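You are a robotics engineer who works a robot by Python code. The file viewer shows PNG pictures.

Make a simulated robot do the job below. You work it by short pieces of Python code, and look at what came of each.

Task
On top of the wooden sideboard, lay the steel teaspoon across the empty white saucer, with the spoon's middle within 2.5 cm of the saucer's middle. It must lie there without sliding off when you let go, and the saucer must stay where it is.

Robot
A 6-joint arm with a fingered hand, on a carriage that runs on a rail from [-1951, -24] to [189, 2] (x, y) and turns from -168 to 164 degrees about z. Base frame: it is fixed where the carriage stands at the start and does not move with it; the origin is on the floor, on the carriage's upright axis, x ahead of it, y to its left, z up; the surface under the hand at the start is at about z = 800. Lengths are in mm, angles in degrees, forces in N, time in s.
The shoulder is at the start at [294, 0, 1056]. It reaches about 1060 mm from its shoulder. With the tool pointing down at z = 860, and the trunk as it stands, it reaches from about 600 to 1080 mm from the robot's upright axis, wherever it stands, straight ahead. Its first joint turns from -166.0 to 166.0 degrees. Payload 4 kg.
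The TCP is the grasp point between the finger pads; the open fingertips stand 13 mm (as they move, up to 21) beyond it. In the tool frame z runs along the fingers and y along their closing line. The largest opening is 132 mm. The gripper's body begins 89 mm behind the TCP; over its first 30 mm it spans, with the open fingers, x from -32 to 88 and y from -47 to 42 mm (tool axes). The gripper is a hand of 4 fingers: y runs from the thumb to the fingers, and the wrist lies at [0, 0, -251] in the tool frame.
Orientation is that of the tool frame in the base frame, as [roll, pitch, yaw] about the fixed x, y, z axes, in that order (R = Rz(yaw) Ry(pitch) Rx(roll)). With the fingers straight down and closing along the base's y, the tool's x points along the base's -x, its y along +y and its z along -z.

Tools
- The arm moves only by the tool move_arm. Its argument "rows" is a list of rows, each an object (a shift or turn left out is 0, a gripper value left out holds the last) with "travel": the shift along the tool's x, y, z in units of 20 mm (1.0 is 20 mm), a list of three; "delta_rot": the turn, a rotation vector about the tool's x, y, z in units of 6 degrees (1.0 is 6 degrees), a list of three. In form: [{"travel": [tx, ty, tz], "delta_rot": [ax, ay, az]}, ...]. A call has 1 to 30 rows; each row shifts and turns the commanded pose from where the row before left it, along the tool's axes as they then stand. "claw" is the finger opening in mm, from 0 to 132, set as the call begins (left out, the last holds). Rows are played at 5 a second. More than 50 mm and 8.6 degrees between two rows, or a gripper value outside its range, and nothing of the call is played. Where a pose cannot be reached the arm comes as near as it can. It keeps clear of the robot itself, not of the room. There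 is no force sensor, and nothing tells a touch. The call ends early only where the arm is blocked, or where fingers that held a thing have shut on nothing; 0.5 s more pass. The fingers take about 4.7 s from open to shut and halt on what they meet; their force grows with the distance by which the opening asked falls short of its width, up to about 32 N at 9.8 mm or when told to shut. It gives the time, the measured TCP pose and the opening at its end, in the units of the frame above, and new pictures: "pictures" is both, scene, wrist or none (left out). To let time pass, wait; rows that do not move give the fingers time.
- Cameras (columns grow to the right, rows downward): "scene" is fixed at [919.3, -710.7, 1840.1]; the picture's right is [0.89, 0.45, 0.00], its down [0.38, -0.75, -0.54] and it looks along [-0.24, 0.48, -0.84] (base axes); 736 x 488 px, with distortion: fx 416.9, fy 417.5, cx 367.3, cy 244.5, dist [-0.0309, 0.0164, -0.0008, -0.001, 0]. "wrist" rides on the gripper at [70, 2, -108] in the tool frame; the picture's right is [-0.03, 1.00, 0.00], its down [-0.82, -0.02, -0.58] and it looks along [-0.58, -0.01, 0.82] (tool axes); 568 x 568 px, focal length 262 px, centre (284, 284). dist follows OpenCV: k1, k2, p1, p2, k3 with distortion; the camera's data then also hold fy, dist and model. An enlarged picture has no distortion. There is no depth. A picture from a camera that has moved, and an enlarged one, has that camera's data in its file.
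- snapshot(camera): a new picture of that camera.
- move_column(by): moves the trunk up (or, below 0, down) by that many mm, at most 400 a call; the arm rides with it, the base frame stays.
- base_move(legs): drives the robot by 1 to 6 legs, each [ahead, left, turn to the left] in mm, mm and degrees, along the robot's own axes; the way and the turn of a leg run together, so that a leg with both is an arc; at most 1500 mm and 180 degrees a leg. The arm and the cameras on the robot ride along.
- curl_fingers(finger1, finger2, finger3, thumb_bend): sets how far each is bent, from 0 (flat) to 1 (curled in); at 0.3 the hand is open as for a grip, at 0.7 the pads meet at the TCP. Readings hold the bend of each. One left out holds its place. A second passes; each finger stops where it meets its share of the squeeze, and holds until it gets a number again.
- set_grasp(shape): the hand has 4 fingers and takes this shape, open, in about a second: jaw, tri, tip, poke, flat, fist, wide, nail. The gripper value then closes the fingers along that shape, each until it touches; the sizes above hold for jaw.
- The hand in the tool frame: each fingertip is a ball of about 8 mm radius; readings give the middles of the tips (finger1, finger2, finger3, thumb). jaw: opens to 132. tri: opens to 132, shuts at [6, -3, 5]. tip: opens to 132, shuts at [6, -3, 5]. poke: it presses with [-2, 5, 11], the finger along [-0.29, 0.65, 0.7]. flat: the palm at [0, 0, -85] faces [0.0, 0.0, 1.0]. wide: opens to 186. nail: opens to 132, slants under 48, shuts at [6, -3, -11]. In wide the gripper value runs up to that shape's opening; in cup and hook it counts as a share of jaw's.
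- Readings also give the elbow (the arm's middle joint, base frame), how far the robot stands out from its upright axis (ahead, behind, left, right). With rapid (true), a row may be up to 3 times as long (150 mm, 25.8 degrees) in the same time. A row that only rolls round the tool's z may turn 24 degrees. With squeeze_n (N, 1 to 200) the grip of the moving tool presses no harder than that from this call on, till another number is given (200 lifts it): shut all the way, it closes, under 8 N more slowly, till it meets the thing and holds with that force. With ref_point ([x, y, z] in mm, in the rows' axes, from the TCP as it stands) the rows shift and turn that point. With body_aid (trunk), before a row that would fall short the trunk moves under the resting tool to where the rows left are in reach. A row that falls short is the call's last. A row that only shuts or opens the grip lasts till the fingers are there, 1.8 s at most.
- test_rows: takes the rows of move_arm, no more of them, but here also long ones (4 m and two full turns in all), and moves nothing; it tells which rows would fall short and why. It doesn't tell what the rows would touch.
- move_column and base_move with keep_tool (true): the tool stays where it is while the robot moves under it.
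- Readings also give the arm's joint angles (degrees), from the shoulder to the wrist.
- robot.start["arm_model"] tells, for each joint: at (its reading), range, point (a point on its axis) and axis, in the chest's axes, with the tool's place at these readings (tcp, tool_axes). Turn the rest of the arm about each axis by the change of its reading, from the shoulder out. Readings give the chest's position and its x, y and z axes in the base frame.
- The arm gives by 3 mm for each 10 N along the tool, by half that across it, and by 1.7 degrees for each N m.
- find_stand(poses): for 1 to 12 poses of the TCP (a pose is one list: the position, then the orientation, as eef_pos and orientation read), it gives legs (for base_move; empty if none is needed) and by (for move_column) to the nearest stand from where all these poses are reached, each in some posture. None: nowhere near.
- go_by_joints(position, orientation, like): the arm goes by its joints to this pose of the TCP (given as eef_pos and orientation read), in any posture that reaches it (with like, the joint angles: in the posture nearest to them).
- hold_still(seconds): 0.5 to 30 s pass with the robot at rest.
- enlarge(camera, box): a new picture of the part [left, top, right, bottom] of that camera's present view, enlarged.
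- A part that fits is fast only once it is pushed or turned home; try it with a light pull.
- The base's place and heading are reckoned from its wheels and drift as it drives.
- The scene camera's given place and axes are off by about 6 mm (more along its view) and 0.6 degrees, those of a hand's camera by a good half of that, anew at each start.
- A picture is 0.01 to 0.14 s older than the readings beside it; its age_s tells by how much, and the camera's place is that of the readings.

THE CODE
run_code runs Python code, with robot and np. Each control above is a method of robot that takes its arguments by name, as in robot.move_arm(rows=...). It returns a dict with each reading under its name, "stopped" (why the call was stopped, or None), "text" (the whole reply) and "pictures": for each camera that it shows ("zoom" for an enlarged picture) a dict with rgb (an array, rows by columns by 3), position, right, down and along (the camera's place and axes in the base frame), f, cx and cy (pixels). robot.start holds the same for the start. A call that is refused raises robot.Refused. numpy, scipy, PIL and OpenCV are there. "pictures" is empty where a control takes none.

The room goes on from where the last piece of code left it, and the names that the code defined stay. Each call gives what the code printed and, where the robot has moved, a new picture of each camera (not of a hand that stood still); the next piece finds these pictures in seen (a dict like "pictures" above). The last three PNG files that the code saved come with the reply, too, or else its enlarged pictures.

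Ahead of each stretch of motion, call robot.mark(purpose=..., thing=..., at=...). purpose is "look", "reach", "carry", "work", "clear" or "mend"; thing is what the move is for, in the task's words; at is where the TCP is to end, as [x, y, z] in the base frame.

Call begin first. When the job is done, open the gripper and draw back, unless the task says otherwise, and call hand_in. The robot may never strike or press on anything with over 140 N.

Request:
begin()

```text
The code runs in /workdir/runs/start0.
t: 0.0
eef_pos: [737.0, -127.2, 1028.2]
orientation: [-180.0, 0.0, 179.9]
opening: 131.7
shape: jaw
bend: [0.3, 0.3, 0.3, 0.3]
fingertips: [[18.0, 74.4, 5.7], [-17.9, 74.1, 5.1], [-17.3, -73.4, 5.8], [17.9, -74.2, 4.7]]
joint angles: [16.0, 12.3, 0.0, 112.4, 0.0, 55.3, -106.0]
elbow: [419.1, -37.2, 1461.5]
trunk travel left (down, up): [-371.0, 257.0]
robot x, y, heading: [1.3, -2.6, -0.1]
stands out: [794.0, 2182.0, 246.0, 238.0]
chest position: [295.1, 0.6, 1056.2]
chest axes: [[1.0, 0.0, 0.0], [0.0, 1.0, 0.0], [0.0, 0.0, 1.0]]
at 0 s; pictures: scene, wrist
```

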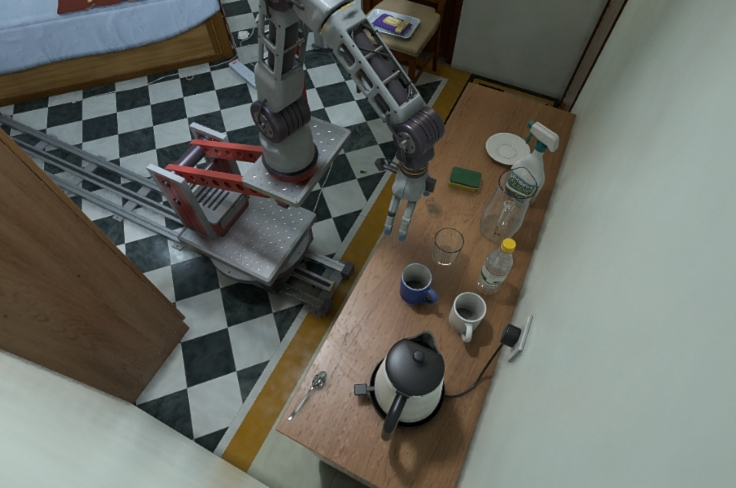

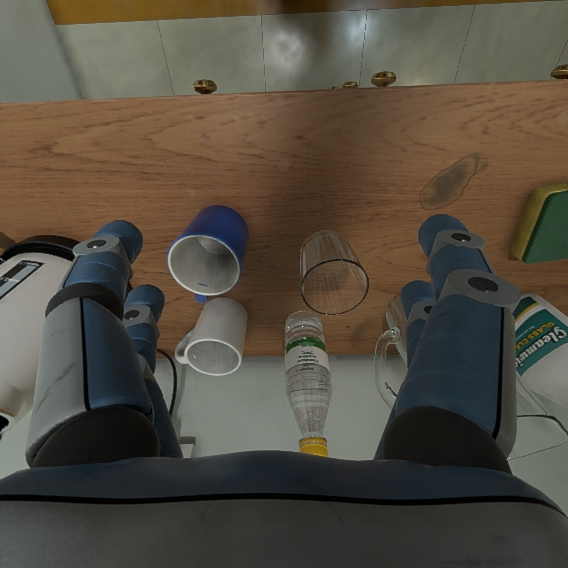

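```python
import json
print({k:v for k,v in robot.start.items() if k not in('pictures',)})
for k,p in robot.start['pictures'].items(): print(k,{a:b for a,b in p.items() if a!='rgb'})
z1=robot.enlarge(camera='scene',box=[265,355,355,445])
print({a:b for a,b in z1['pictures']['zoom'].items() if a!='rgb'}, z1['pictures']['zoom']['rgb'].shape)
z2=robot.enlarge(camera='scene',box=[465,105,565,205])
z3=robot.enlarge(camera='scene',box=[260,260,500,488])
```

```text
{'stopped': None, 'text': 't: 0.0\neef_pos: [737.0, -127.2, 1028.2]\norientation: [-180.0, 0.0, 179.9]\nopening: 131.7\nshape: jaw\nbend: [0.3, 0.3, 0.3, 0.3]\nfingertips: [[18.0, 74.4, 5.7], [-17.9, 74.1, 5.1], [-17.3, -73.4, 5.8], [17.9, -74.2, 4.7]]\njoint angles: [16.0, 12.3, 0.0, 112.4, 0.0, 55.3, -106.0]\nelbow: [419.1, -37.2, 1461.5]\ntrunk travel left (down, up): [-371.0, 257.0]\nrobot x, y, heading: [1.3, -2.6, -0.1]\nstands out: [794.0, 2182.0, 246.0, 238.0]\nchest position: [295.1, 0.6, 1056.2]\nchest axes: [[1.0, 0.0, 0.0], [0.0, 1.0, 0.0], [0.0, 0.0, 1.0]]', 't': 0.0, 'eef_pos': [737.0, -127.2, 1028.2], 'orientation': [-180.0, 0.0, 179.9], 'opening': 131.7, 'shape': 'jaw', 'bend': [0.3, 0.3, 0.3, 0.3], 'fingertips': [[18.0, 74.4, 5.7], [-17.9, 74.1, 5.1], [-17.3, -73.4, 5.8], [17.9, -74.2, 4.7]], 'joint angles': [16.0, 12.3, 0.0, 112.4, 0.0, 55.3, -106.0], 'elbow': [419.1, -37.2, 1461.5], 'trunk travel left (down, up)': [-371.0, 257.0], 'robot x, y, heading': [1.3, -2.6, -0.1], 'stands out': [794.0, 2182.0, 246.0, 238.0], 'chest position': [295.1, 0.6, 1056.2], 'chest axes': [[1.0, 0.0, 0.0], [0.0, 1.0, 0.0], [0.0, 0.0, 1.0]], 'arm_model': {'at': [16.01, 12.31, 0.0, 112.42, 0.0, 55.26, -106.0], 'range': [[-164.0, 164.0], [-84.0, 118.0], [0.0, 0.0], [2.0, 147.0], [-164.0, 164.0], [-115.0, 115.0], [-172.0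, 172.0]], 'point': [[0.0, 0.0, -162.5], [0.0, 0.0, 0.0], [26.1, -7.5, 124.3], [124.5, -35.7, 405.7], [241.5, -69.3, 370.1], [443.5, -127.2, 224.4], [443.5, -127.2, 154.4]], 'axis': [[0.0, 0.0, -1.0], [0.2757, 0.9612, 0.0], [0.0, 0.0, 0.0], [0.2757, 0.9612, 0.0], [0.7899, -0.2266, -0.5698], [0.2757, 0.9612, -0.0001], [0.0, 0.0, -1.0]], 'slides': [False, False, False, False, False, False, False], 'tcp': [443.5, -127.2, -27.0], 'tool_axes': [[-1.0, 0.0, 0.0], [0.0, 1.0, 0.0], [0.0, 0.0, -1.0]]}}
scene {'position': array([ 919.3, -710.7, 1840.1]), 'right': array([0.8918, 0.4524, 0.    ]), 'down': array([ 0.382 , -0.7532, -0.5355]), 'along': array([-0.2422,  0.4776, -0.8445]), 'f': 416.9, 'cx': 367.3, 'cy': 244.5, 'fy': 417.5, 'dist': array([-0.0309,  0.0164, -0.0008, -0.001 ,  0.    ]), 'model': 'radial', 'age_s': 0.034}
wrist {'position': array([ 668.4, -126.1, 1136.4]), 'right': array([ 2.490e-02,  9.997e-01, -6.000e-04]), 'down': array([ 0.8163, -0.02  ,  0.5774]), 'along': array([ 0.5772, -0.0148, -0.8165]), 'f': 261.5, 'cx': 284.0, 'cy': 284.0, 'age_s': 0.04}
{'position': array([ 919.3, -710.7, 1840.1]), 'right': array([0.8918, 0.4524, 0.    ]), 'down': array([ 0.382 , -0.7532, -0.5355]), 'along': array([-0.2422,  0.4776, -0.8445]), 'f': 2221.2, 'cx': 674.9, 'cy': -589.7, 'age_s': 0.034} (486, 736, 3)
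at 0 s; pictures: 002_zoom.png, 003_zoom.png, 004_zoom.png
```

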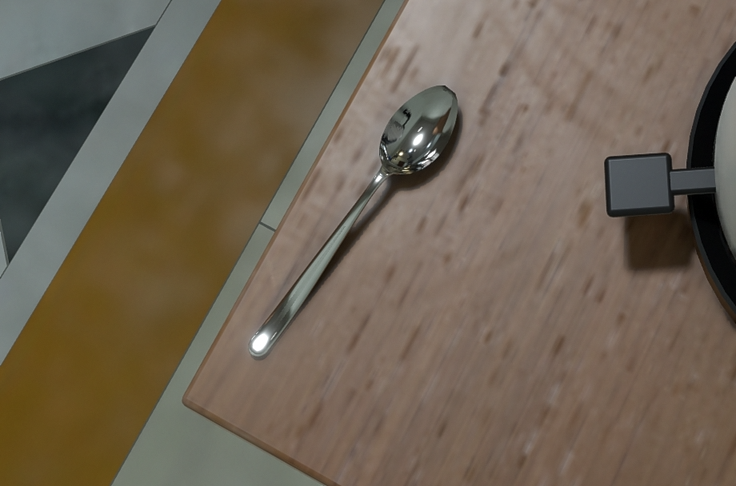

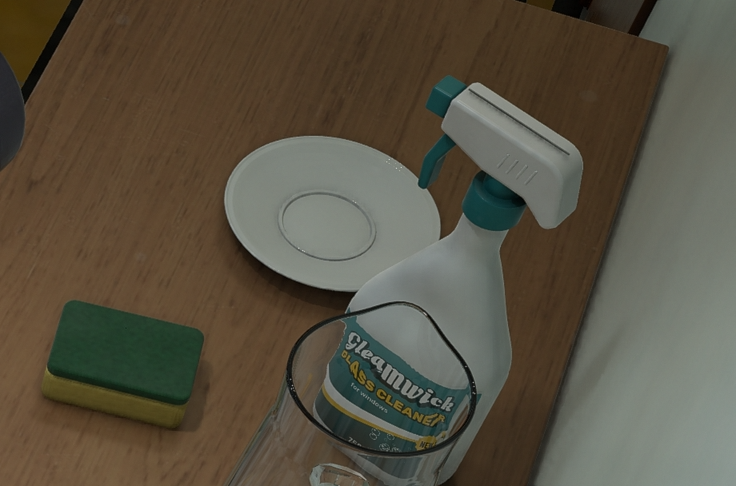

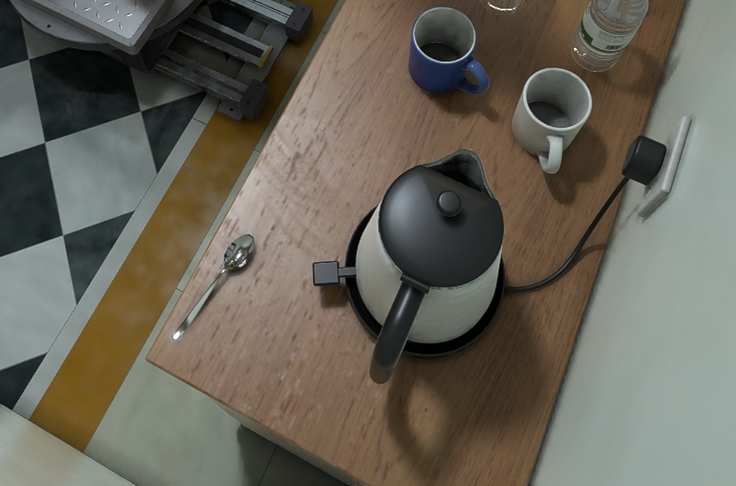

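```python
import cv2
from scipy.spatial.transform import Rotation as Rot
from PIL import Image
def ray(p,u,v):
    if 'dist' in p and p.get('dist') is not None:
        K=np.array([[p['f'],0,p['cx']],[0,p.get('fy',p['f']),p['cy']],[0,0,1]])
        x,y=cv2.undistortPoints(np.array([[[u,v]]],float),K,np.array(p['dist']))[0,0]
    else:
        x=(u-p['cx'])/p['f'];y=(v-p['cy'])/p['f']
    d=np.array(p['along'])+x*np.array(p['right'])+y*np.array(p['down'])
    return np.array(p['position'],float),d/np.linalg.norm(d)
def onz(p,u,v,z):
    o,d=ray(p,u,v);return o+d*(z-o[2])/d[2]
def tri(*obs):
    A=np.zeros((3,3));b=np.zeros(3);rs=[ray(*o) for o in obs]
    for o,d in rs:
        M=np.eye(3)-np.outer(d,d);A+=M;b+=M@o
    X=np.linalg.solve(A,b)
    return X,[float(np.linalg.norm(np.cross(X-o,d))) for o,d in rs]
def proj(p,X):
    v=np.array(X,float)-p['position']
    return np.array([p['cx']+p['f']*(v@p['right'])/(v@p['along']),p['cy']+p['f']*(v@p['down'])/(v@p['along'])])
np.set_printoptions(precision=1,suppress=True)
Z1,Z2,Z3=[z['pictures']['zoom'] for z in (z1,z2,z3)]
S0=robot.start['pictures']['scene'];W0=robot.start['pictures']['wrist']
for n,uv in dict(tip=(447,87),neck=(385,173),end=(255,356),corner=(183,402),edge=(408,0)).items(): print(n,onz(Z1,*uv,803))
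for n,uv in dict(c=(327,225),l=(224,200),r=(441,225),t=(320,136),b=(340,291)).items(): print(n,onz(Z2,*uv,812))
za=robot.enlarge(camera='scene',box=[390,150,510,310])['pictures']['zoom']
zb=robot.enlarge(camera='wrist',box=[368,100,568,300])['pictures']['zoom']
zc=robot.enlarge(camera='wrist',box=[140,160,380,400])['pictures']['zoom']
```

```text
tip [ 695.6 -503.1  803. ]
neck [ 689.9 -549.4  803. ]
end [ 679.3 -641.7  803. ]
corner [ 661.7 -671.3  803. ]
edge [ 658.7 -476.   803. ]
c [879.5 424.1 812. ]
l [806.8 414.8 812. ]
r [951.4 460.5 812. ]
t [848.8 509.2 812. ]
b [905.9 366.9 812. ]
at 0 s; pictures: 005_zoom.png, 006_zoom.png, 007_zoom.png
```

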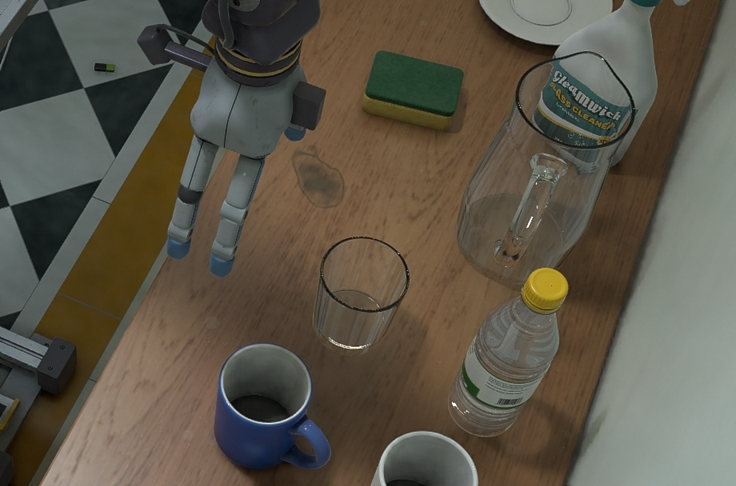

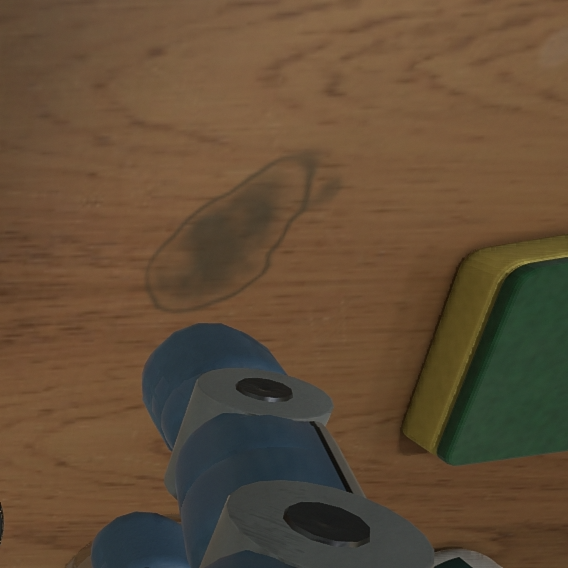

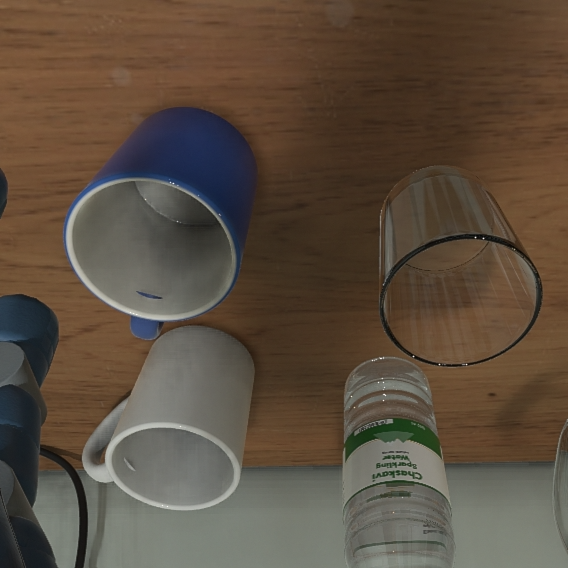

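```python
print('stain',tri((za,320,181),(zb,228,236)))
print('stain tip',tri((za,296,148),(zb,315,153)))
print('sponge top corner',tri((za,453,113),(zb,445,459)))
print('blue mug rim',tri((za,265,384),(zc,151,249)))
print('glass rim',tri((za,364,274),(zc,461,300)))
print('cap',tri((za,545,287),(W0,314,452)))
print('edge',onz(W0,0,103,800),onz(W0,567,79,800))
for z in (800,830,860,900): print('kettle switch',z,onz(Z3,325,273,z))
print('kettle base', onz(Z3,347,270,815),onz(Z3,506,280,815),onz(Z3,425,356,815))
for z in (1000,1030,1060): print('knob',onz(Z3,449,203,z),'handle',onz(Z3,380,378,z-40))
print('spray base',onz(za,590,160,800))
for z in (1000,1030,1060,1090): print('nozzle',onz(Z2,440,92,z),onz(Z2,575,160,z))
print('pitcher',onz(za,517,235,800))
for z in (980,1000,1030): print(onz(za,575,100,z))
print(robot.find_stand(poses=[[687,-572,805,180,0,90],[687,-572,805,180,0,-90],[880,430,830,180,0,90],[880,430,830,180,0,-90]]))
```

```text
stain (array([753.2,  63.7, 825.5]), [3.784021133408194, 3.784021133408198])
stain tip (array([719.8,  73.6, 846.8]), [4.812285628615631, 4.812285628615587])
sponge top corner (array([847.2, 185.8, 846.9]), [6.197856035112105, 6.197856035112004])
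blue mug rim (array([ 805.6, -211.9,  906.1]), [0.1357874951189575, 0.1357874951189634])
glass rim (array([839.2, -72.9, 904.5]), [2.277124026492864, 2.277124026492744])
cap (array([ 977.8,  -98.5, 1014.4]), [4.147078492193358, 4.1470784921933355])
edge [ 664.3 -426.8  800. ] [658.9 160.8 800. ]
kettle switch 800 [ 793.4 -501.3  800. ]
kettle switch 830 [ 797.1 -507.4  830. ]
kettle switch 860 [ 800.7 -513.4  860. ]
kettle switch 900 [ 805.5 -521.4  900. ]
kettle base [ 816.  -490.1  815. ] [ 980.8 -418.8  815. ] [ 931.5 -532.6  815. ]
knob [ 894.4 -428.9 1000. ] handle [ 900.6 -593.5  960. ]
knob [ 895.3 -439.  1030. ] handle [ 901.3 -597.5  990. ]
knob [ 896.2 -449.1 1060. ] handle [ 901.9 -601.5 1020. ]
spray base [990.5 240.6 800. ]
nozzle [ 915.5  356.3 1000. ] [1002.3  334.7 1000. ]
nozzle [ 915.6  318.2 1030. ] [ 999.3  297.4 1030. ]
nozzle [ 915.8  280.1 1060. ] [ 996.3  260.1 1060. ]
nozzle [ 915.9  242.  1090. ] [ 993.4  222.7 1090. ]
pitcher [951.2 114.2 800. ]
[947.8 136.4 980. ]
[ 947.1  116.7 1000. ]
[ 946.1   87.1 1030. ]
{'stopped': None, 'text': 'legs: [[138.0, 1.7, 0.0]]\nby: 0.0', 'legs': [[138.0, 1.7, 0.0]], 'by': 0.0, 'pictures': {}}
at 0 s; pictures: scene, wrist
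```

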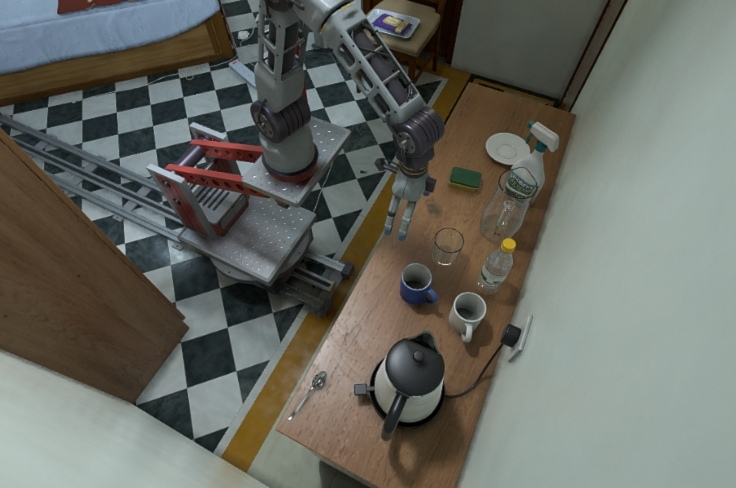

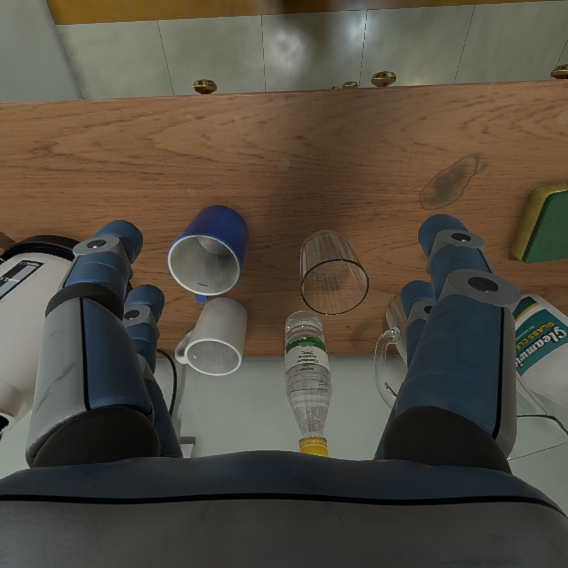

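```python
print('wall foot',onz(S0,250,478,0),onz(S0,140,408,0))
def Rm(o): return Rot.from_euler('xyz',o,degrees=True)
def rows_from(p0,R0,poses):
    rows=[];p=np.array(p0,float);R=R0
    for q,Q in poses:
        rows.append(dict(travel=(R.inv().apply(np.array(q)-p)/20).tolist(),delta_rot=((R.inv()*Q).as_rotvec(degrees=True)/6).tolist()))
        p=np.array(q,float);R=Q
    return rows
def ease(n):
    t=np.arange(1,n+1)/n
    return 0.6*(t*t*(3-2*t))+0.4*t
def line(st,q,o,n):
    p0=np.array(st['eef_pos']);R0=Rm(st['orientation']);rv=(R0.inv()*Rm(o)).as_rotvec()
    return rows_from(p0,R0,[(p0+(np.array(q)-p0)*s,R0*Rot.from_rotvec(rv*s)) for s in ease(n)])
st=robot.start
for yaw in (83,130,175):
    r=rows_from(st['eef_pos'],Rm(st['orientation']),[([690,-565,900],Rm([180,0,83])),([690,-565,803],Rm([180,0,83])),([690,-565,950],Rm([180,0,83])),([700,-100,960],Rm([180,0,(83+yaw)/2])),([730,380,940],Rm([180,0,yaw])),([880,440,890],Rm([180,0,yaw])),([880,440,815],Rm([180,0,yaw]))])
    print(yaw,robot.test_rows(rows=r)['text'])
```

```text
wall foot [ 471.2 -833.5    0. ] [ -93.9 -832.1    0. ]
83 every row is in reach
fingertips at the last pose, as now bent (base frame): [[956.0, 449.0, 811.0], [951.0, 413.0, 811.0], [804.0, 431.0, 811.0], [809.0, 467.0, 811.0]]
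130 every row is in reach
fingertips at the last pose, as now bent (base frame): [[925.0, 502.0, 811.0], [948.0, 474.0, 811.0], [835.0, 379.0, 811.0], [812.0, 406.0, 811.0]]
175 every row is in reach
fingertips at the last pose, as now bent (base frame): [[868.0, 516.0, 811.0], [904.0, 512.0, 811.0], [891.0, 365.0, 811.0], [856.0, 368.0, 811.0]]
at 0 s; pictures: scene, wrist
```

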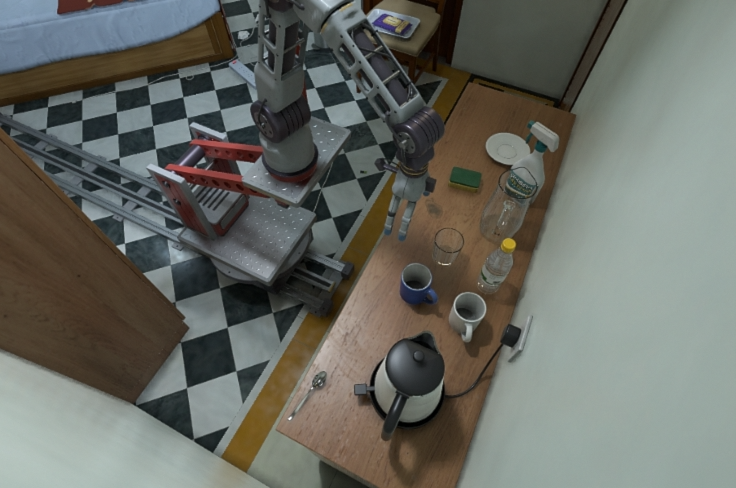

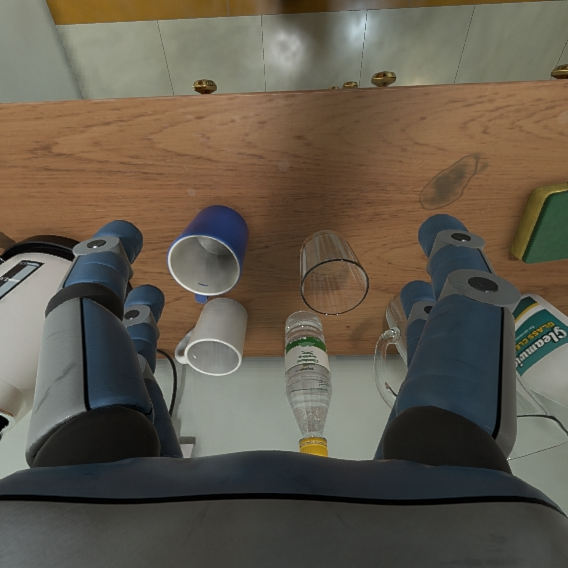

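```python
robot.mark(purpose='reach',thing='steel teaspoon',at=[690,-570,800])
st=robot.set_grasp(shape='nail');print(st['text'])
st=robot.move_arm(rows=line(st,[690,-568,885],[180,0,83.5],18),claw=24,pictures='both');print(st['text'])
W1=st['pictures']['wrist']
```

```text
t: 0.9
eef_pos: [737.0, -127.2, 1028.2]
orientation: [-180.0, 0.0, 179.9]
opening: 131.7
shape: nail
bend: [0.3, 0.3, 0.3, 0.3]
fingertips: [[18.0, 74.4, 5.7], [-17.9, 74.1, 5.1], [-17.3, -73.4, 5.8], [17.9, -74.2, 4.7]]
joint angles: [16.0, 12.3, 0.0, 112.4, 0.0, 55.3, -106.0]
elbow: [419.1, -37.2, 1461.5]
trunk travel left (down, up): [-371.0, 257.0]
robot x, y, heading: [1.3, -2.6, -0.1]
stands out: [794.0, 2182.0, 246.0, 238.0]
chest position: [295.1, 0.6, 1056.2]
chest axes: [[1.0, 0.0, 0.0], [0.0, 1.0, 0.0], [0.0, 0.0, 1.0]]
t: 5.0
eef_pos: [692.9, -567.8, 887.4]
orientation: [-179.7, -0.1, 83.4]
opening: 23.3
shape: nail
bend: [0.68, 0.68, 0.68, 0.52]
fingertips: [[17.8, 20.0, -11.5], [-18.3, 19.9, -10.7], [-18.3, -19.6, -10.7], [17.7, -20.4, -10.9]]
joint angles: [54.9, 50.2, 0.0, 70.6, -0.2, 59.4, -48.2]
elbow: [496.2, -287.1, 1291.0]
joints allow a turn about the tool's z of: [220.0, -120.0]
trunk travel left (down, up): [-371.0, 257.0]
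robot x, y, heading: [1.3, -2.6, -0.1]
stands out: [766.0, 2182.0, 246.0, 629.0]
chest position: [295.2, 0.5, 1056.2]
chest axes: [[1.0, 0.0, -0.0001], [0.0, 1.0, 0.0001], [0.0001, -0.0001, 1.0]]
at 5 s; pictures: scene, wrist
```

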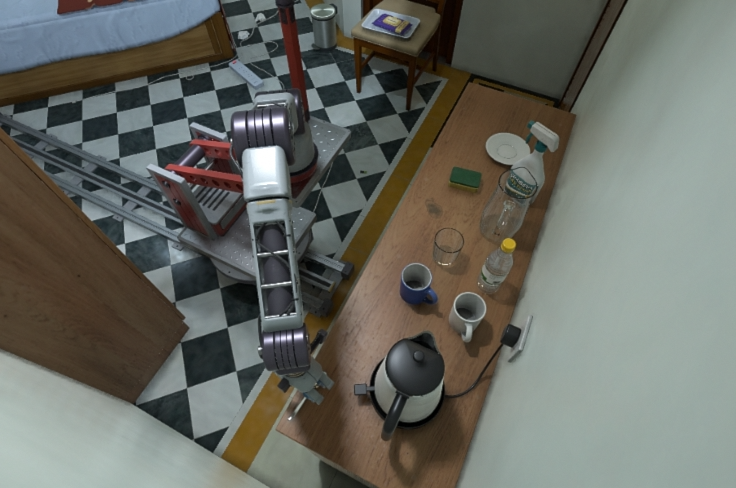

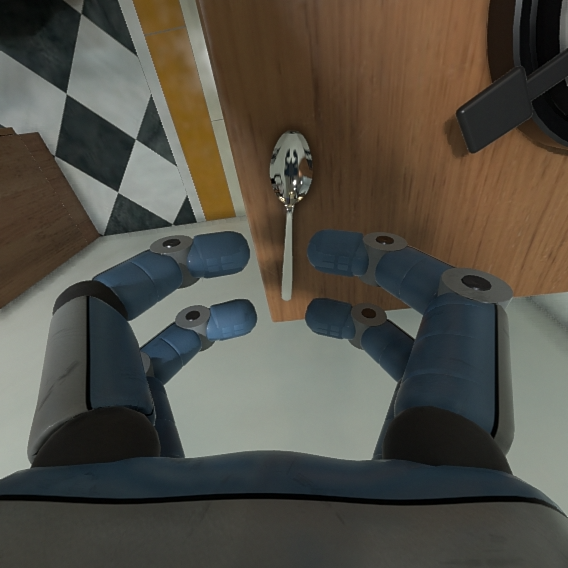

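```python
w1=robot.enlarge(camera='wrist',box=[180,115,400,335])['pictures']['zoom']
s1=robot.enlarge(camera='scene',box=[265,355,355,445])['pictures']['zoom']
w1b=robot.enlarge(camera='wrist',box=[408,20,568,180])['pictures']['zoom']
print({a:b for a,b in w1.items() if a!='rgb'})
```

```text
{'position': array([ 702.6, -500.1,  995.2]), 'right': array([ 1. , -0.1, -0. ]), 'down': array([-0.1, -0.8,  0.6]), 'along': array([-0.1, -0.6, -0.8]), 'f': 675.2, 'cx': 268.5, 'cy': 436.3, 'age_s': 0.031}
at 5 s; pictures: 017_zoom.png, 018_zoom.png, 019_zoom.png
```

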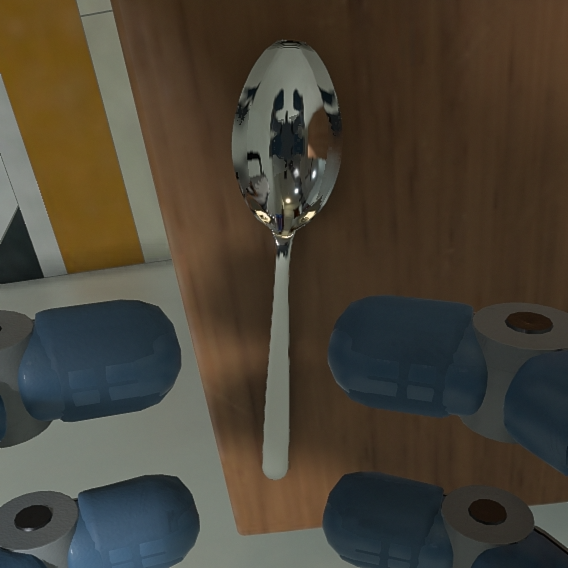

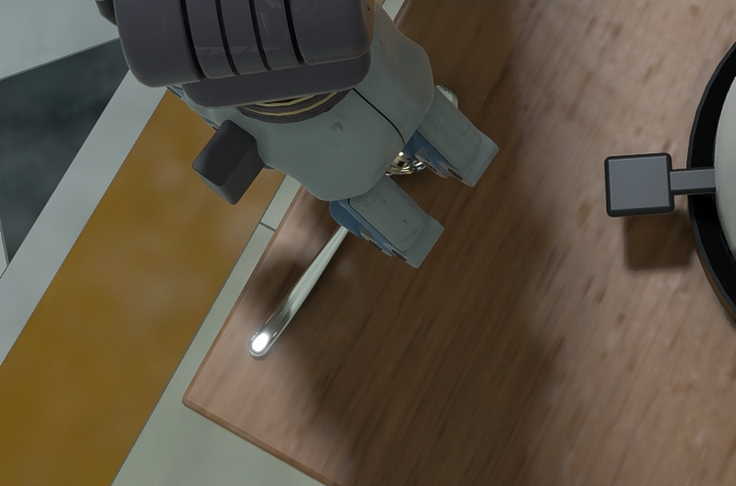

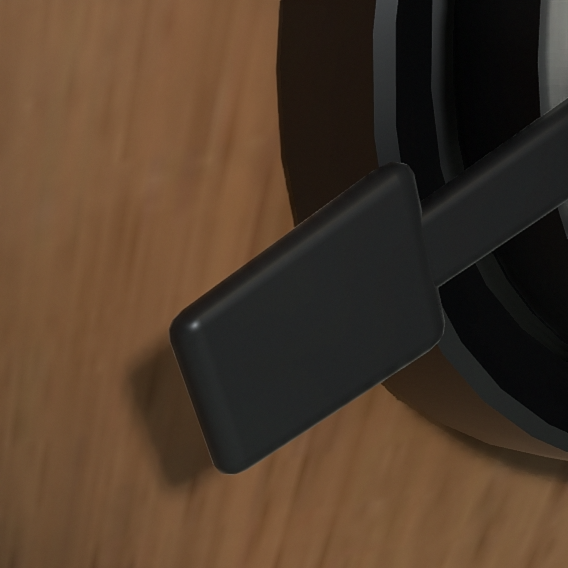

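```python
pairs=dict(tip=((447,87),(291,41)),neck=((385,173),(284,237)),end=((255,357),(275,478)),corner=((183,403),(238,535)))
for n,(a,b) in pairs.items():
    print(n,tri((Z1,*a),(w1,*b)),[onz(w1,*b,z) for z in (800,808)])
print('switch',tri((Z1,607,158),(w1b,178,322)),tri((Z1,609,214),(w1b,230,472)),tri((Z1,670,155),(w1b,405,166)),tri((Z1,673,210),(w1b,443,335)))
R=Rm(st['orientation']);P=np.array(st['eef_pos'])
im=w1['rgb'].copy()
for t in st['fingertips']:
    X=P+R.apply(t);uv=proj(w1,X);r=8*w1['f']/((X-w1['position'])@w1['along']);print(X,uv,r)
    cv2.circle(im,tuple(int(x) for x in uv),int(r),(255,0,0),1)
Image.fromarray(im).save('a.png')
```

```text
tip (array([ 704.9, -512.7,  848.7]), [0.6912348019538428, 0.6912348019535833]) [array([ 705. , -517.4,  800. ]), array([ 704.9, -516.7,  808. ])]
neck (array([ 697.6, -554.4,  836. ]), [0.41796593519053205, 0.41796593519086517]) [array([ 697. , -566.5,  800. ]), array([ 697.2, -563.8,  808. ])]
end (array([ 683.4, -642.8,  816.5]), [0.6902217404045713, 0.6902217404046032]) [array([ 682.4, -655.7,  800. ]), array([ 683.2, -649.4,  808. ])]
corner (array([ 665.2, -671.9,  811.5]), [1.111545810250107, 1.1115458102502522]) [array([ 664. , -682.3,  800. ]), array([ 665.6, -674.9,  808. ])]
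switch (array([ 781.9, -511.7,  852. ]), [4.027700845321865, 4.027700845321951]) (array([ 793.4, -531.5,  851.8]), [3.6179191520026155, 3.6179191520027523]) (array([ 805.9, -498.6,  850.2]), [4.602719090307455, 4.602719090307469]) (array([ 817.3, -518. ,  850.4]), [4.123234111565334, 4.123234111565511])
[ 714.9 -552.4  898.8] [393.1 344.3] 50.216632224973225
[ 710.6 -588.3  898. ] [376.3 511.2] 41.83859055509596
[ 671.4 -583.8  898.2] [170.2 515. ] 41.67015580345674
[ 674.7 -547.9  898.4] [140.9 348.6] 49.71701824016875
at 5 s; pictures: a.png
```

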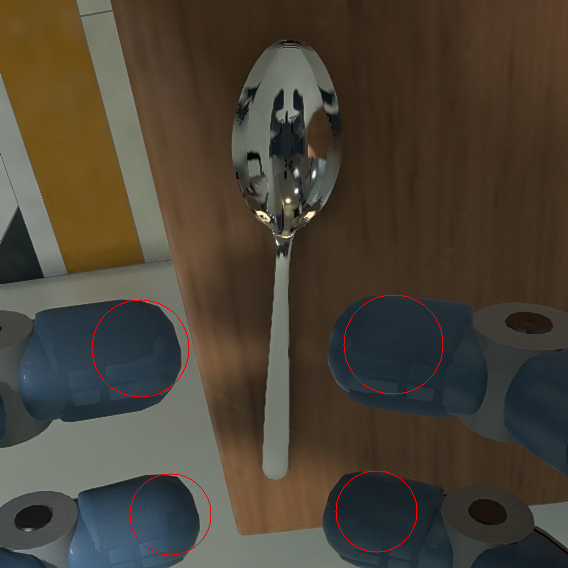

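```python
st1=st
st=robot.move_arm(rows=line(st,[695.5,-592,832],[180,0,81],6),pictures='wrist');print(st['text'])
W2=st['pictures']['wrist']
w2=robot.enlarge(camera='wrist',box=[130,70,440,380])['pictures']['zoom']
```

```text
t: 6.7
eef_pos: [694.8, -590.3, 830.5]
orientation: [179.8, 0.0, 81.3]
opening: 23.3
shape: nail
bend: [0.68, 0.68, 0.68, 0.52]
fingertips: [[17.8, 20.0, -11.5], [-18.3, 19.9, -10.7], [-18.3, -19.6, -10.7], [17.7, -20.4, -10.9]]
joint angles: [56.0, 56.9, 0.0, 66.2, 0.0, 56.8, -47.2]
elbow: [503.6, -314.2, 1250.7]
joints allow a turn about the tool's z of: [220.0, -120.0]
trunk travel left (down, up): [-371.0, 257.0]
robot x, y, heading: [1.3, -2.6, -0.1]
stands out: [768.0, 2182.0, 246.0, 653.0]
chest position: [295.1, 0.6, 1056.2]
chest axes: [[1.0, 0.0, 0.0], [0.0, 1.0, 0.0], [0.0, 0.0, 1.0]]
at 7 s; pictures: scene, wrist, 021_zoom.png
```

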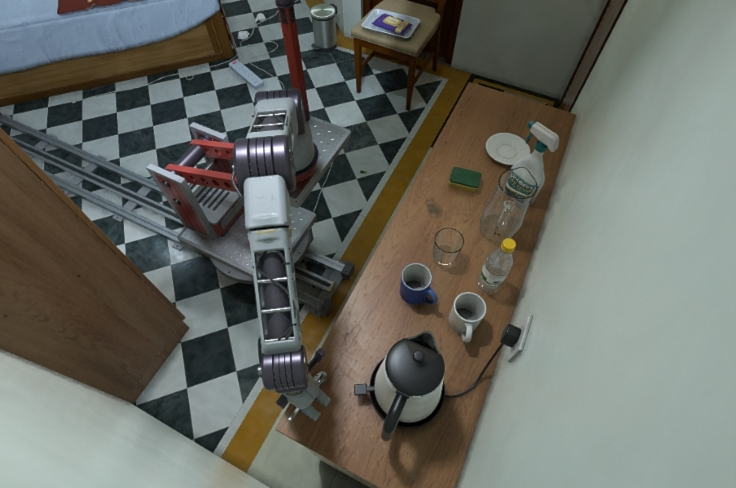

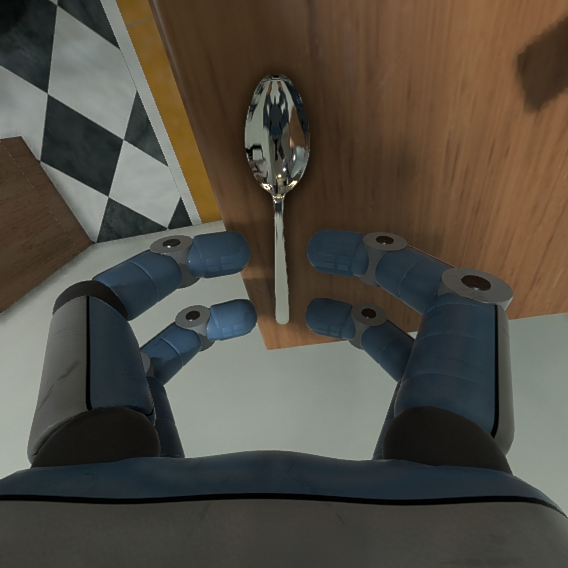

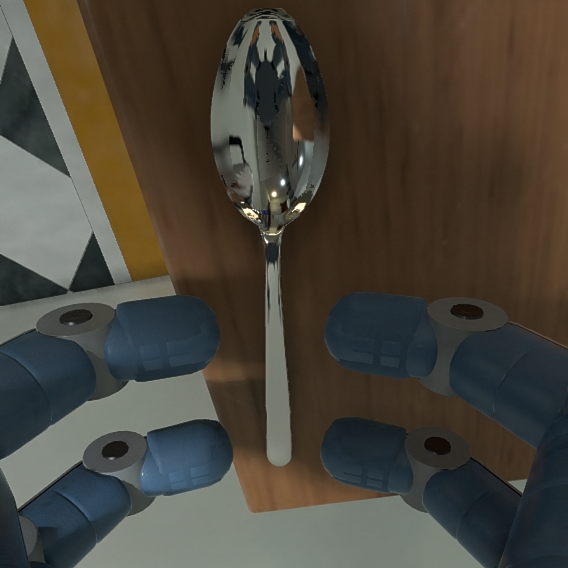

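```python
p2=dict(tip=(264,9),neck=(273,235),end=(279,466),corner=(251,513))
for n in p2: print(n,tri((w1,*pairs[n][1]),(w2,*p2[n])),onz(w2,*p2[n],803))
def ortho(p,z,x0,x1,y0,y1,s=2):
    xs=np.arange(x0,x1,1/s);ys=np.arange(y1,y0,-1/s);X,Y=np.meshgrid(xs,ys)
    V=np.stack([X,Y,np.full_like(X,z)],-1)-p['position'];d=V@p['along']
    return cv2.remap(p['rgb'],(p['cx']+p['f']*(V@p['right'])/d).astype('f4'),(p['cy']+p['f']*(V@p['down'])/d).astype('f4'),cv2.INTER_CUBIC)
def hp(im):
    g=np.log(cv2.cvtColor(im,cv2.COLOR_RGB2GRAY).astype('f4')+5);return cv2.GaussianBlur(g,(0,0),1)-cv2.GaussianBlur(g,(0,0),5)
for z in range(788,816,2):
    a=hp(ortho(W1,z,718,800,-588,-538));b=hp(ortho(W2,z,718,800,-588,-538))
    m=cv2.matchTemplate(a,b[10:-10,10:-10],cv2.TM_CCOEFF_NORMED);_,mx,_,loc=cv2.minMaxLoc(m)
    a=hp(ortho(W1,z,722,790,-580,-485));b=hp(ortho(W2,z,722,790,-580,-485))
    m=cv2.matchTemplate(a,b[10:-10,10:-10],cv2.TM_CCOEFF_NORMED);_,mx2,_,loc2=cv2.minMaxLoc(m)
    print(z,round(mx,3),(np.array(loc)-10)/2,round(mx2,3),(np.array(loc2)-10)/2)
s2=robot.enlarge(camera='scene',box=[265,355,355,445])['pictures']['zoom']
```

```text
tip (array([ 704.5, -515.6,  821.1]), [0.2565259509890008, 0.25652595098909875]) [ 703.9 -514.5  803. ]
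neck (array([ 698.1, -556.1,  829.7]), [0.4278319986106545, 0.4278319986108668]) [ 696.5 -563.8  803. ]
end (array([ 681.9, -655.2,  800.2]), [0.5935567511380088, 0.5935567511381576]) [ 681.9 -652.1  803. ]
corner (array([ 662.3, -689.3,  792.3]), [0.2997327796518754, 0.2997327796516187]) [ 665.3 -676.9  803. ]
788 0.787 [-0.5  2. ] 0.093 [-0.5  3.5]
790 0.852 [-0.5  2. ] 0.096 [-0.5  3.5]
792 0.876 [-0.5  2. ] 0.098 [-0.5  3. ]
794 0.895 [0.  1.5] 0.102 [0.  2.5]
796 0.933 [0.  1.5] 0.104 [0.  2.5]
798 0.918 [0.  1.5] 0.1 [0. 2.]
800 0.928 [0.5 1.5] 0.105 [0.5 2. ]
802 0.916 [0.5 1.5] 0.104 [0.5 1.5]
804 0.867 [1.  1.5] 0.103 [0.5 1.5]
806 0.854 [1. 1.] 0.105 [1.  1.5]
808 0.771 [1. 1.] 0.103 [1. 1.]
810 0.725 [1.5 1. ] 0.093 [1. 1.]
812 0.629 [1.5 1. ] 0.09 [1.5 0.5]
814 0.572 [2. 1.] 0.083 [1.5 0.5]
at 7 s; pictures: 023_zoom.png
```

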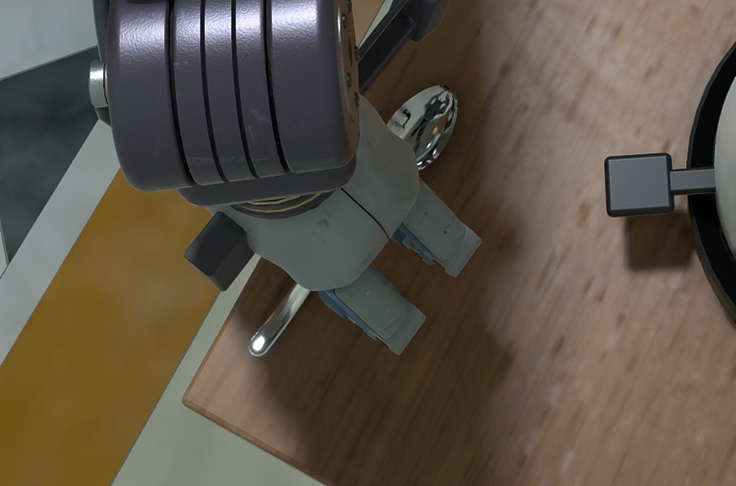

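```python
st2=st
st=robot.move_arm(rows=[dict(travel=[0,0,d/20]) for d in (7,9,8,5,3)],claw=18,pictures='wrist');print(st['text'])
W3=st['pictures']['wrist']
w3=robot.enlarge(camera='wrist',box=[130,90,440,400])['pictures']['zoom']
```

```text
t: 8.3
eef_pos: [695.3, -593.2, 798.2]
orientation: [179.8, 0.0, 81.3]
opening: 16.4
shape: nail
bend: [0.7, 0.7, 0.7, 0.54]
fingertips: [[17.9, 17.2, -11.6], [-17.9, 17.5, -11.0], [-18.1, -17.3, -10.7], [18.6, -16.9, -10.9]]
joint angles: [56.0, 59.5, 0.0, 66.2, 0.0, 54.1, -47.3]
elbow: [512.4, -321.2, 1236.3]
joints allow a turn about the tool's z of: [220.0, -120.0]
trunk travel left (down, up): [-371.0, 257.0]
robot x, y, heading: [1.3, -2.6, -0.1]
stands out: [766.0, 2182.0, 246.0, 654.0]
chest position: [295.1, 0.6, 1056.2]
chest axes: [[1.0, 0.0, 0.0], [0.0, 1.0, 0.0], [0.0, 0.0, 1.0]]
at 8 s; pictures: scene, wrist, 025_zoom.png
```

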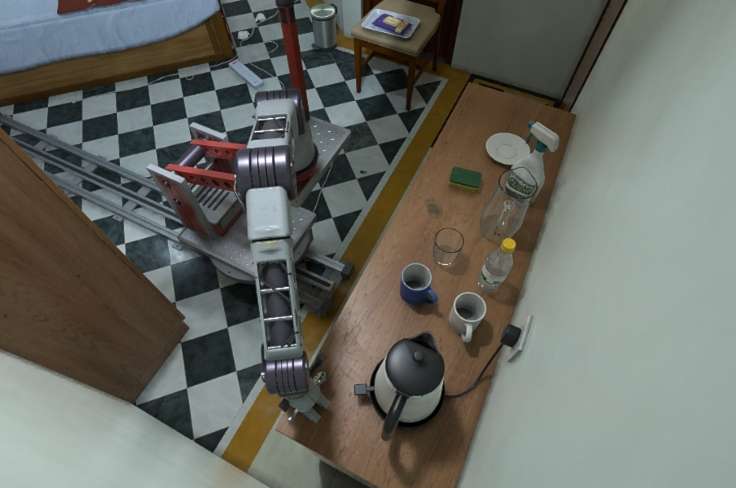

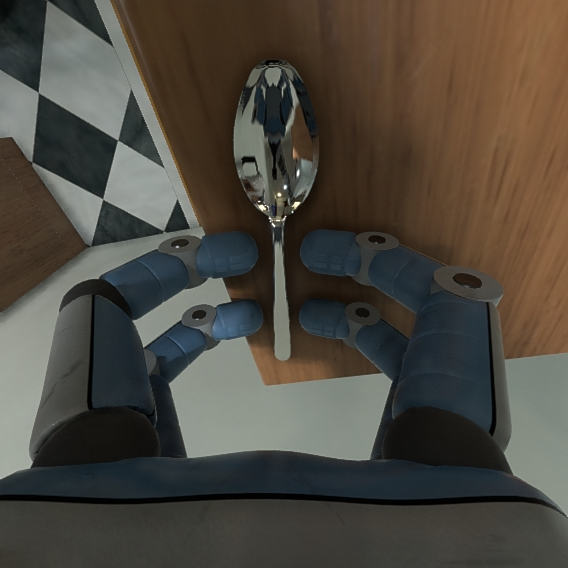

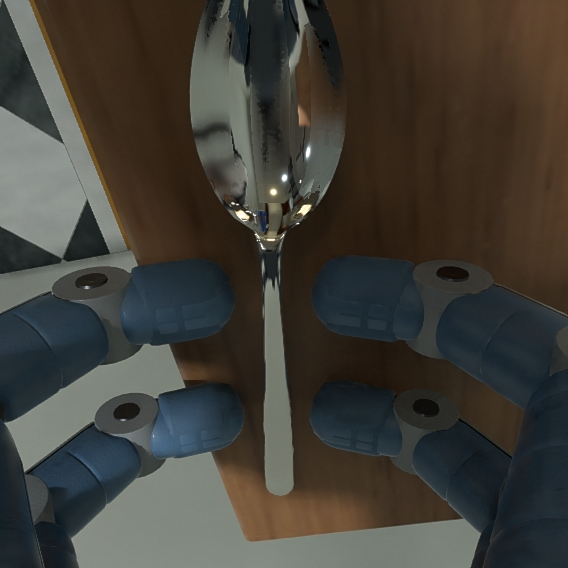

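```python
from scipy.optimize import least_squares
np.set_printoptions(precision=2,suppress=True)
def matches(A,B,z,box,step,half,s,thr=0.7):
    x0,x1,y0,y1=box
    a=hp(ortho(A,z,*box,s));b=hp(ortho(B,z,*box,s));out=[]
    for cy in range(half+12,a.shape[0]-half-12,step):
        for cx in range(half+12,a.shape[1]-half-12,step):
            m=cv2.matchTemplate(a[cy-half-12:cy+half+12,cx-half-12:cx+half+12],b[cy-half:cy+half,cx-half:cx+half],cv2.TM_CCOEFF_NORMED)
            _,mx,_,(i,j)=cv2.minMaxLoc(m)
            if mx<thr or not(0<i<24 and 0<j<24): continue
            di=(m[j,i-1]-m[j,i+1])/(2*(m[j,i-1]-2*mx+m[j,i+1]));dj=(m[j-1,i]-m[j+1,i])/(2*(m[j-1,i]-2*mx+m[j+1,i]))
            ua=proj(A,[x0+(cx+i+di-12)/s,y1-(cy+j+dj-12)/s,z]);ub=proj(B,[x0+cx/s,y1-cy/s,z])
            if min(*ua,*ub)>25 and max(*ua,*ub)<543: out.append((ua,ub))
    return out
M=matches(W2,W3,801,(712,800,-575,-490),14,14,2)
F=matches(W2,W3,0,(-100,480,-880,-380),20,16,0.35,0.85)
print(len(M),len(F))
def pert(p,x):
    q=dict(p);R=Rot.from_rotvec(x[3:6],degrees=True);q['position']=p['position']+x[:3]
    for k in('right','down','along'):q[k]=R.apply(p[k])
    return q
def res(x):
    B=pert(W3,x);r=[]
    for ua,ub in M: r+=list((proj(B,onz(W2,*ua,x[6]))-ub)/0.5)
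    for ua,ub in F: r+=list((proj(B,onz(W2,*ua,0))-ub)/0.5)
    return np.r_[r,x[:3]/1.5,x[3:6]/0.3]
o=least_squares(res,np.r_[np.zeros(6),800.],loss='soft_l1');print(o.x,np.median(abs(o.fun)))
w3c=pert(w3,o.x);W3c=pert(W3,o.x)
p3=dict(neck=(270,241),end=(279.5,496),corner=(248,542))
for n in p3: print(n,tri((w2,*p2[n]),(w3c,*p3[n])))
print('tip',tri((w2,*p2['tip']),(W3c,273,59.5)))
ims=[ortho(p,801,650,730,-690,-490,5) for p in (Z1,w1,w2,w3c)]
Image.fromarray(np.hstack(ims)).save('a.png')
w3z=robot.enlarge(camera='wrist',box=[190,200,370,380])['pictures']['zoom']
Image.fromarray(np.clip((w3z['rgb']/255.)**0.6*255,0,255).astype('u1')).resize((1000,1000)).save('b.png')
```

```text
51 43
[  0.08   0.02  -0.45  -0.09   0.02  -0.03 799.94] 0.25583433166079317
neck (array([ 696.78, -561.55,  810.12]), [0.2125442997325256, 0.2125442997325712])
end (array([ 681.94, -651.92,  803.24]), [0.009637066348401722, 0.00963706634846057])
corner (array([ 664.25, -681.38,  799.12]), [0.15678153269878486, 0.1567815326987559])
tip (array([ 704.37, -515.41,  817.19]), [0.22355924611031178, 0.22355924611037456])
at 8 s; pictures: a.png, b.png
```

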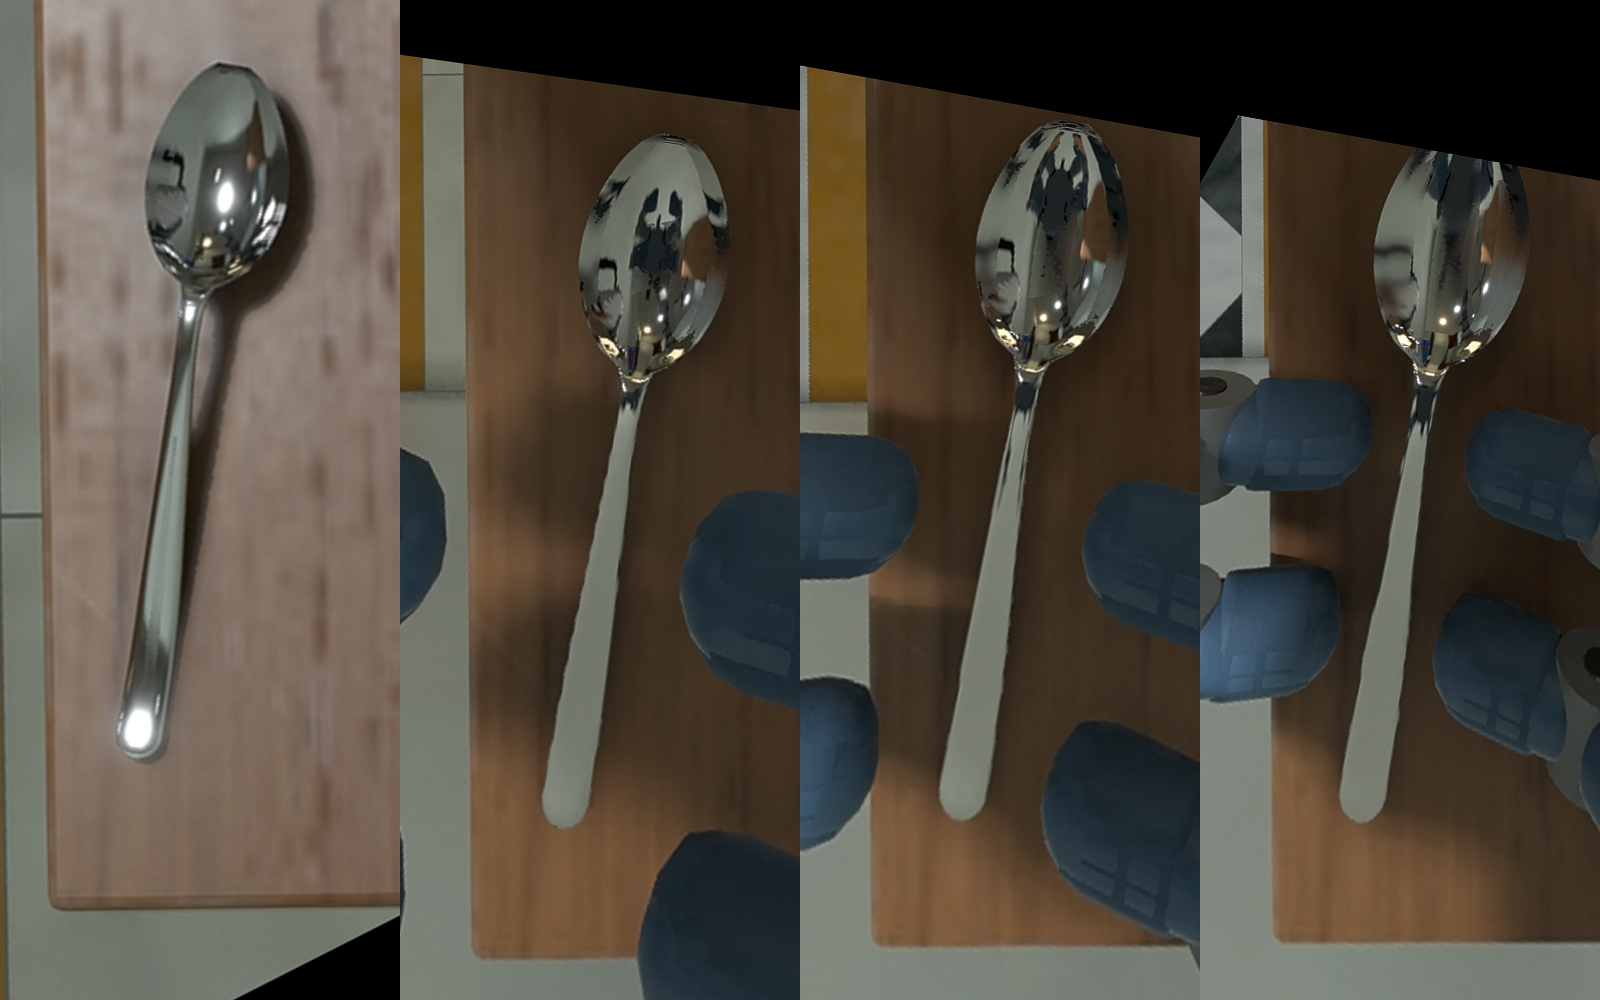

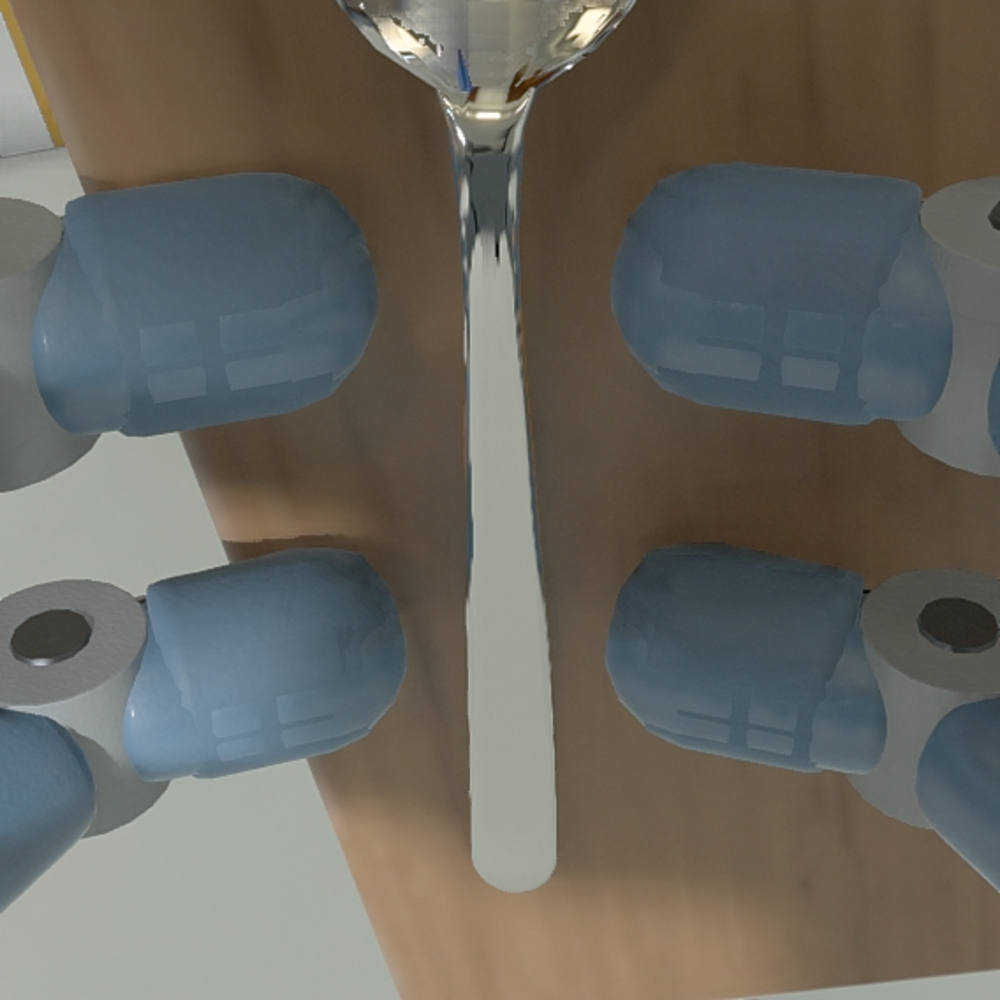

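```python
st3=st
st=robot.move_arm(rows=[dict(travel=[0,0,0.05]),dict(travel=[0,0,0]),dict(travel=[0,0,0]),dict(travel=[0,0,0]),dict(travel=[0,0,0])],claw=0,squeeze_n=5,pictures='wrist');print(st['text'])
W4=st['pictures']['wrist']
w4=robot.enlarge(camera='wrist',box=[190,200,370,380])['pictures']['zoom']
```

```text
t: 10.2
eef_pos: [692.0, -592.8, 796.8]
orientation: [179.8, 0.1, 81.3]
opening: 3.8
shape: nail
bend: [0.75, 0.74, 0.74, 0.87]
fingertips: [[18.7, 7.5, -11.9], [-18.6, 9.0, -11.0], [-18.0, -8.7, -11.0], [18.2, -8.9, -12.4]]
joint angles: [56.0, 59.5, 0.0, 66.3, -0.1, 53.9, -47.2]
elbow: [512.4, -321.2, 1236.3]
joints allow a turn about the tool's z of: [220.0, -120.0]
trunk travel left (down, up): [-371.0, 257.0]
robot x, y, heading: [1.3, -2.6, -0.1]
stands out: [760.0, 2182.0, 246.0, 654.0]
chest position: [295.1, 0.6, 1056.2]
chest axes: [[1.0, 0.0, 0.0], [0.0, 1.0, 0.0], [0.0, 0.0, 1.0]]
at 10 s; pictures: scene, wrist, 029_zoom.png
```

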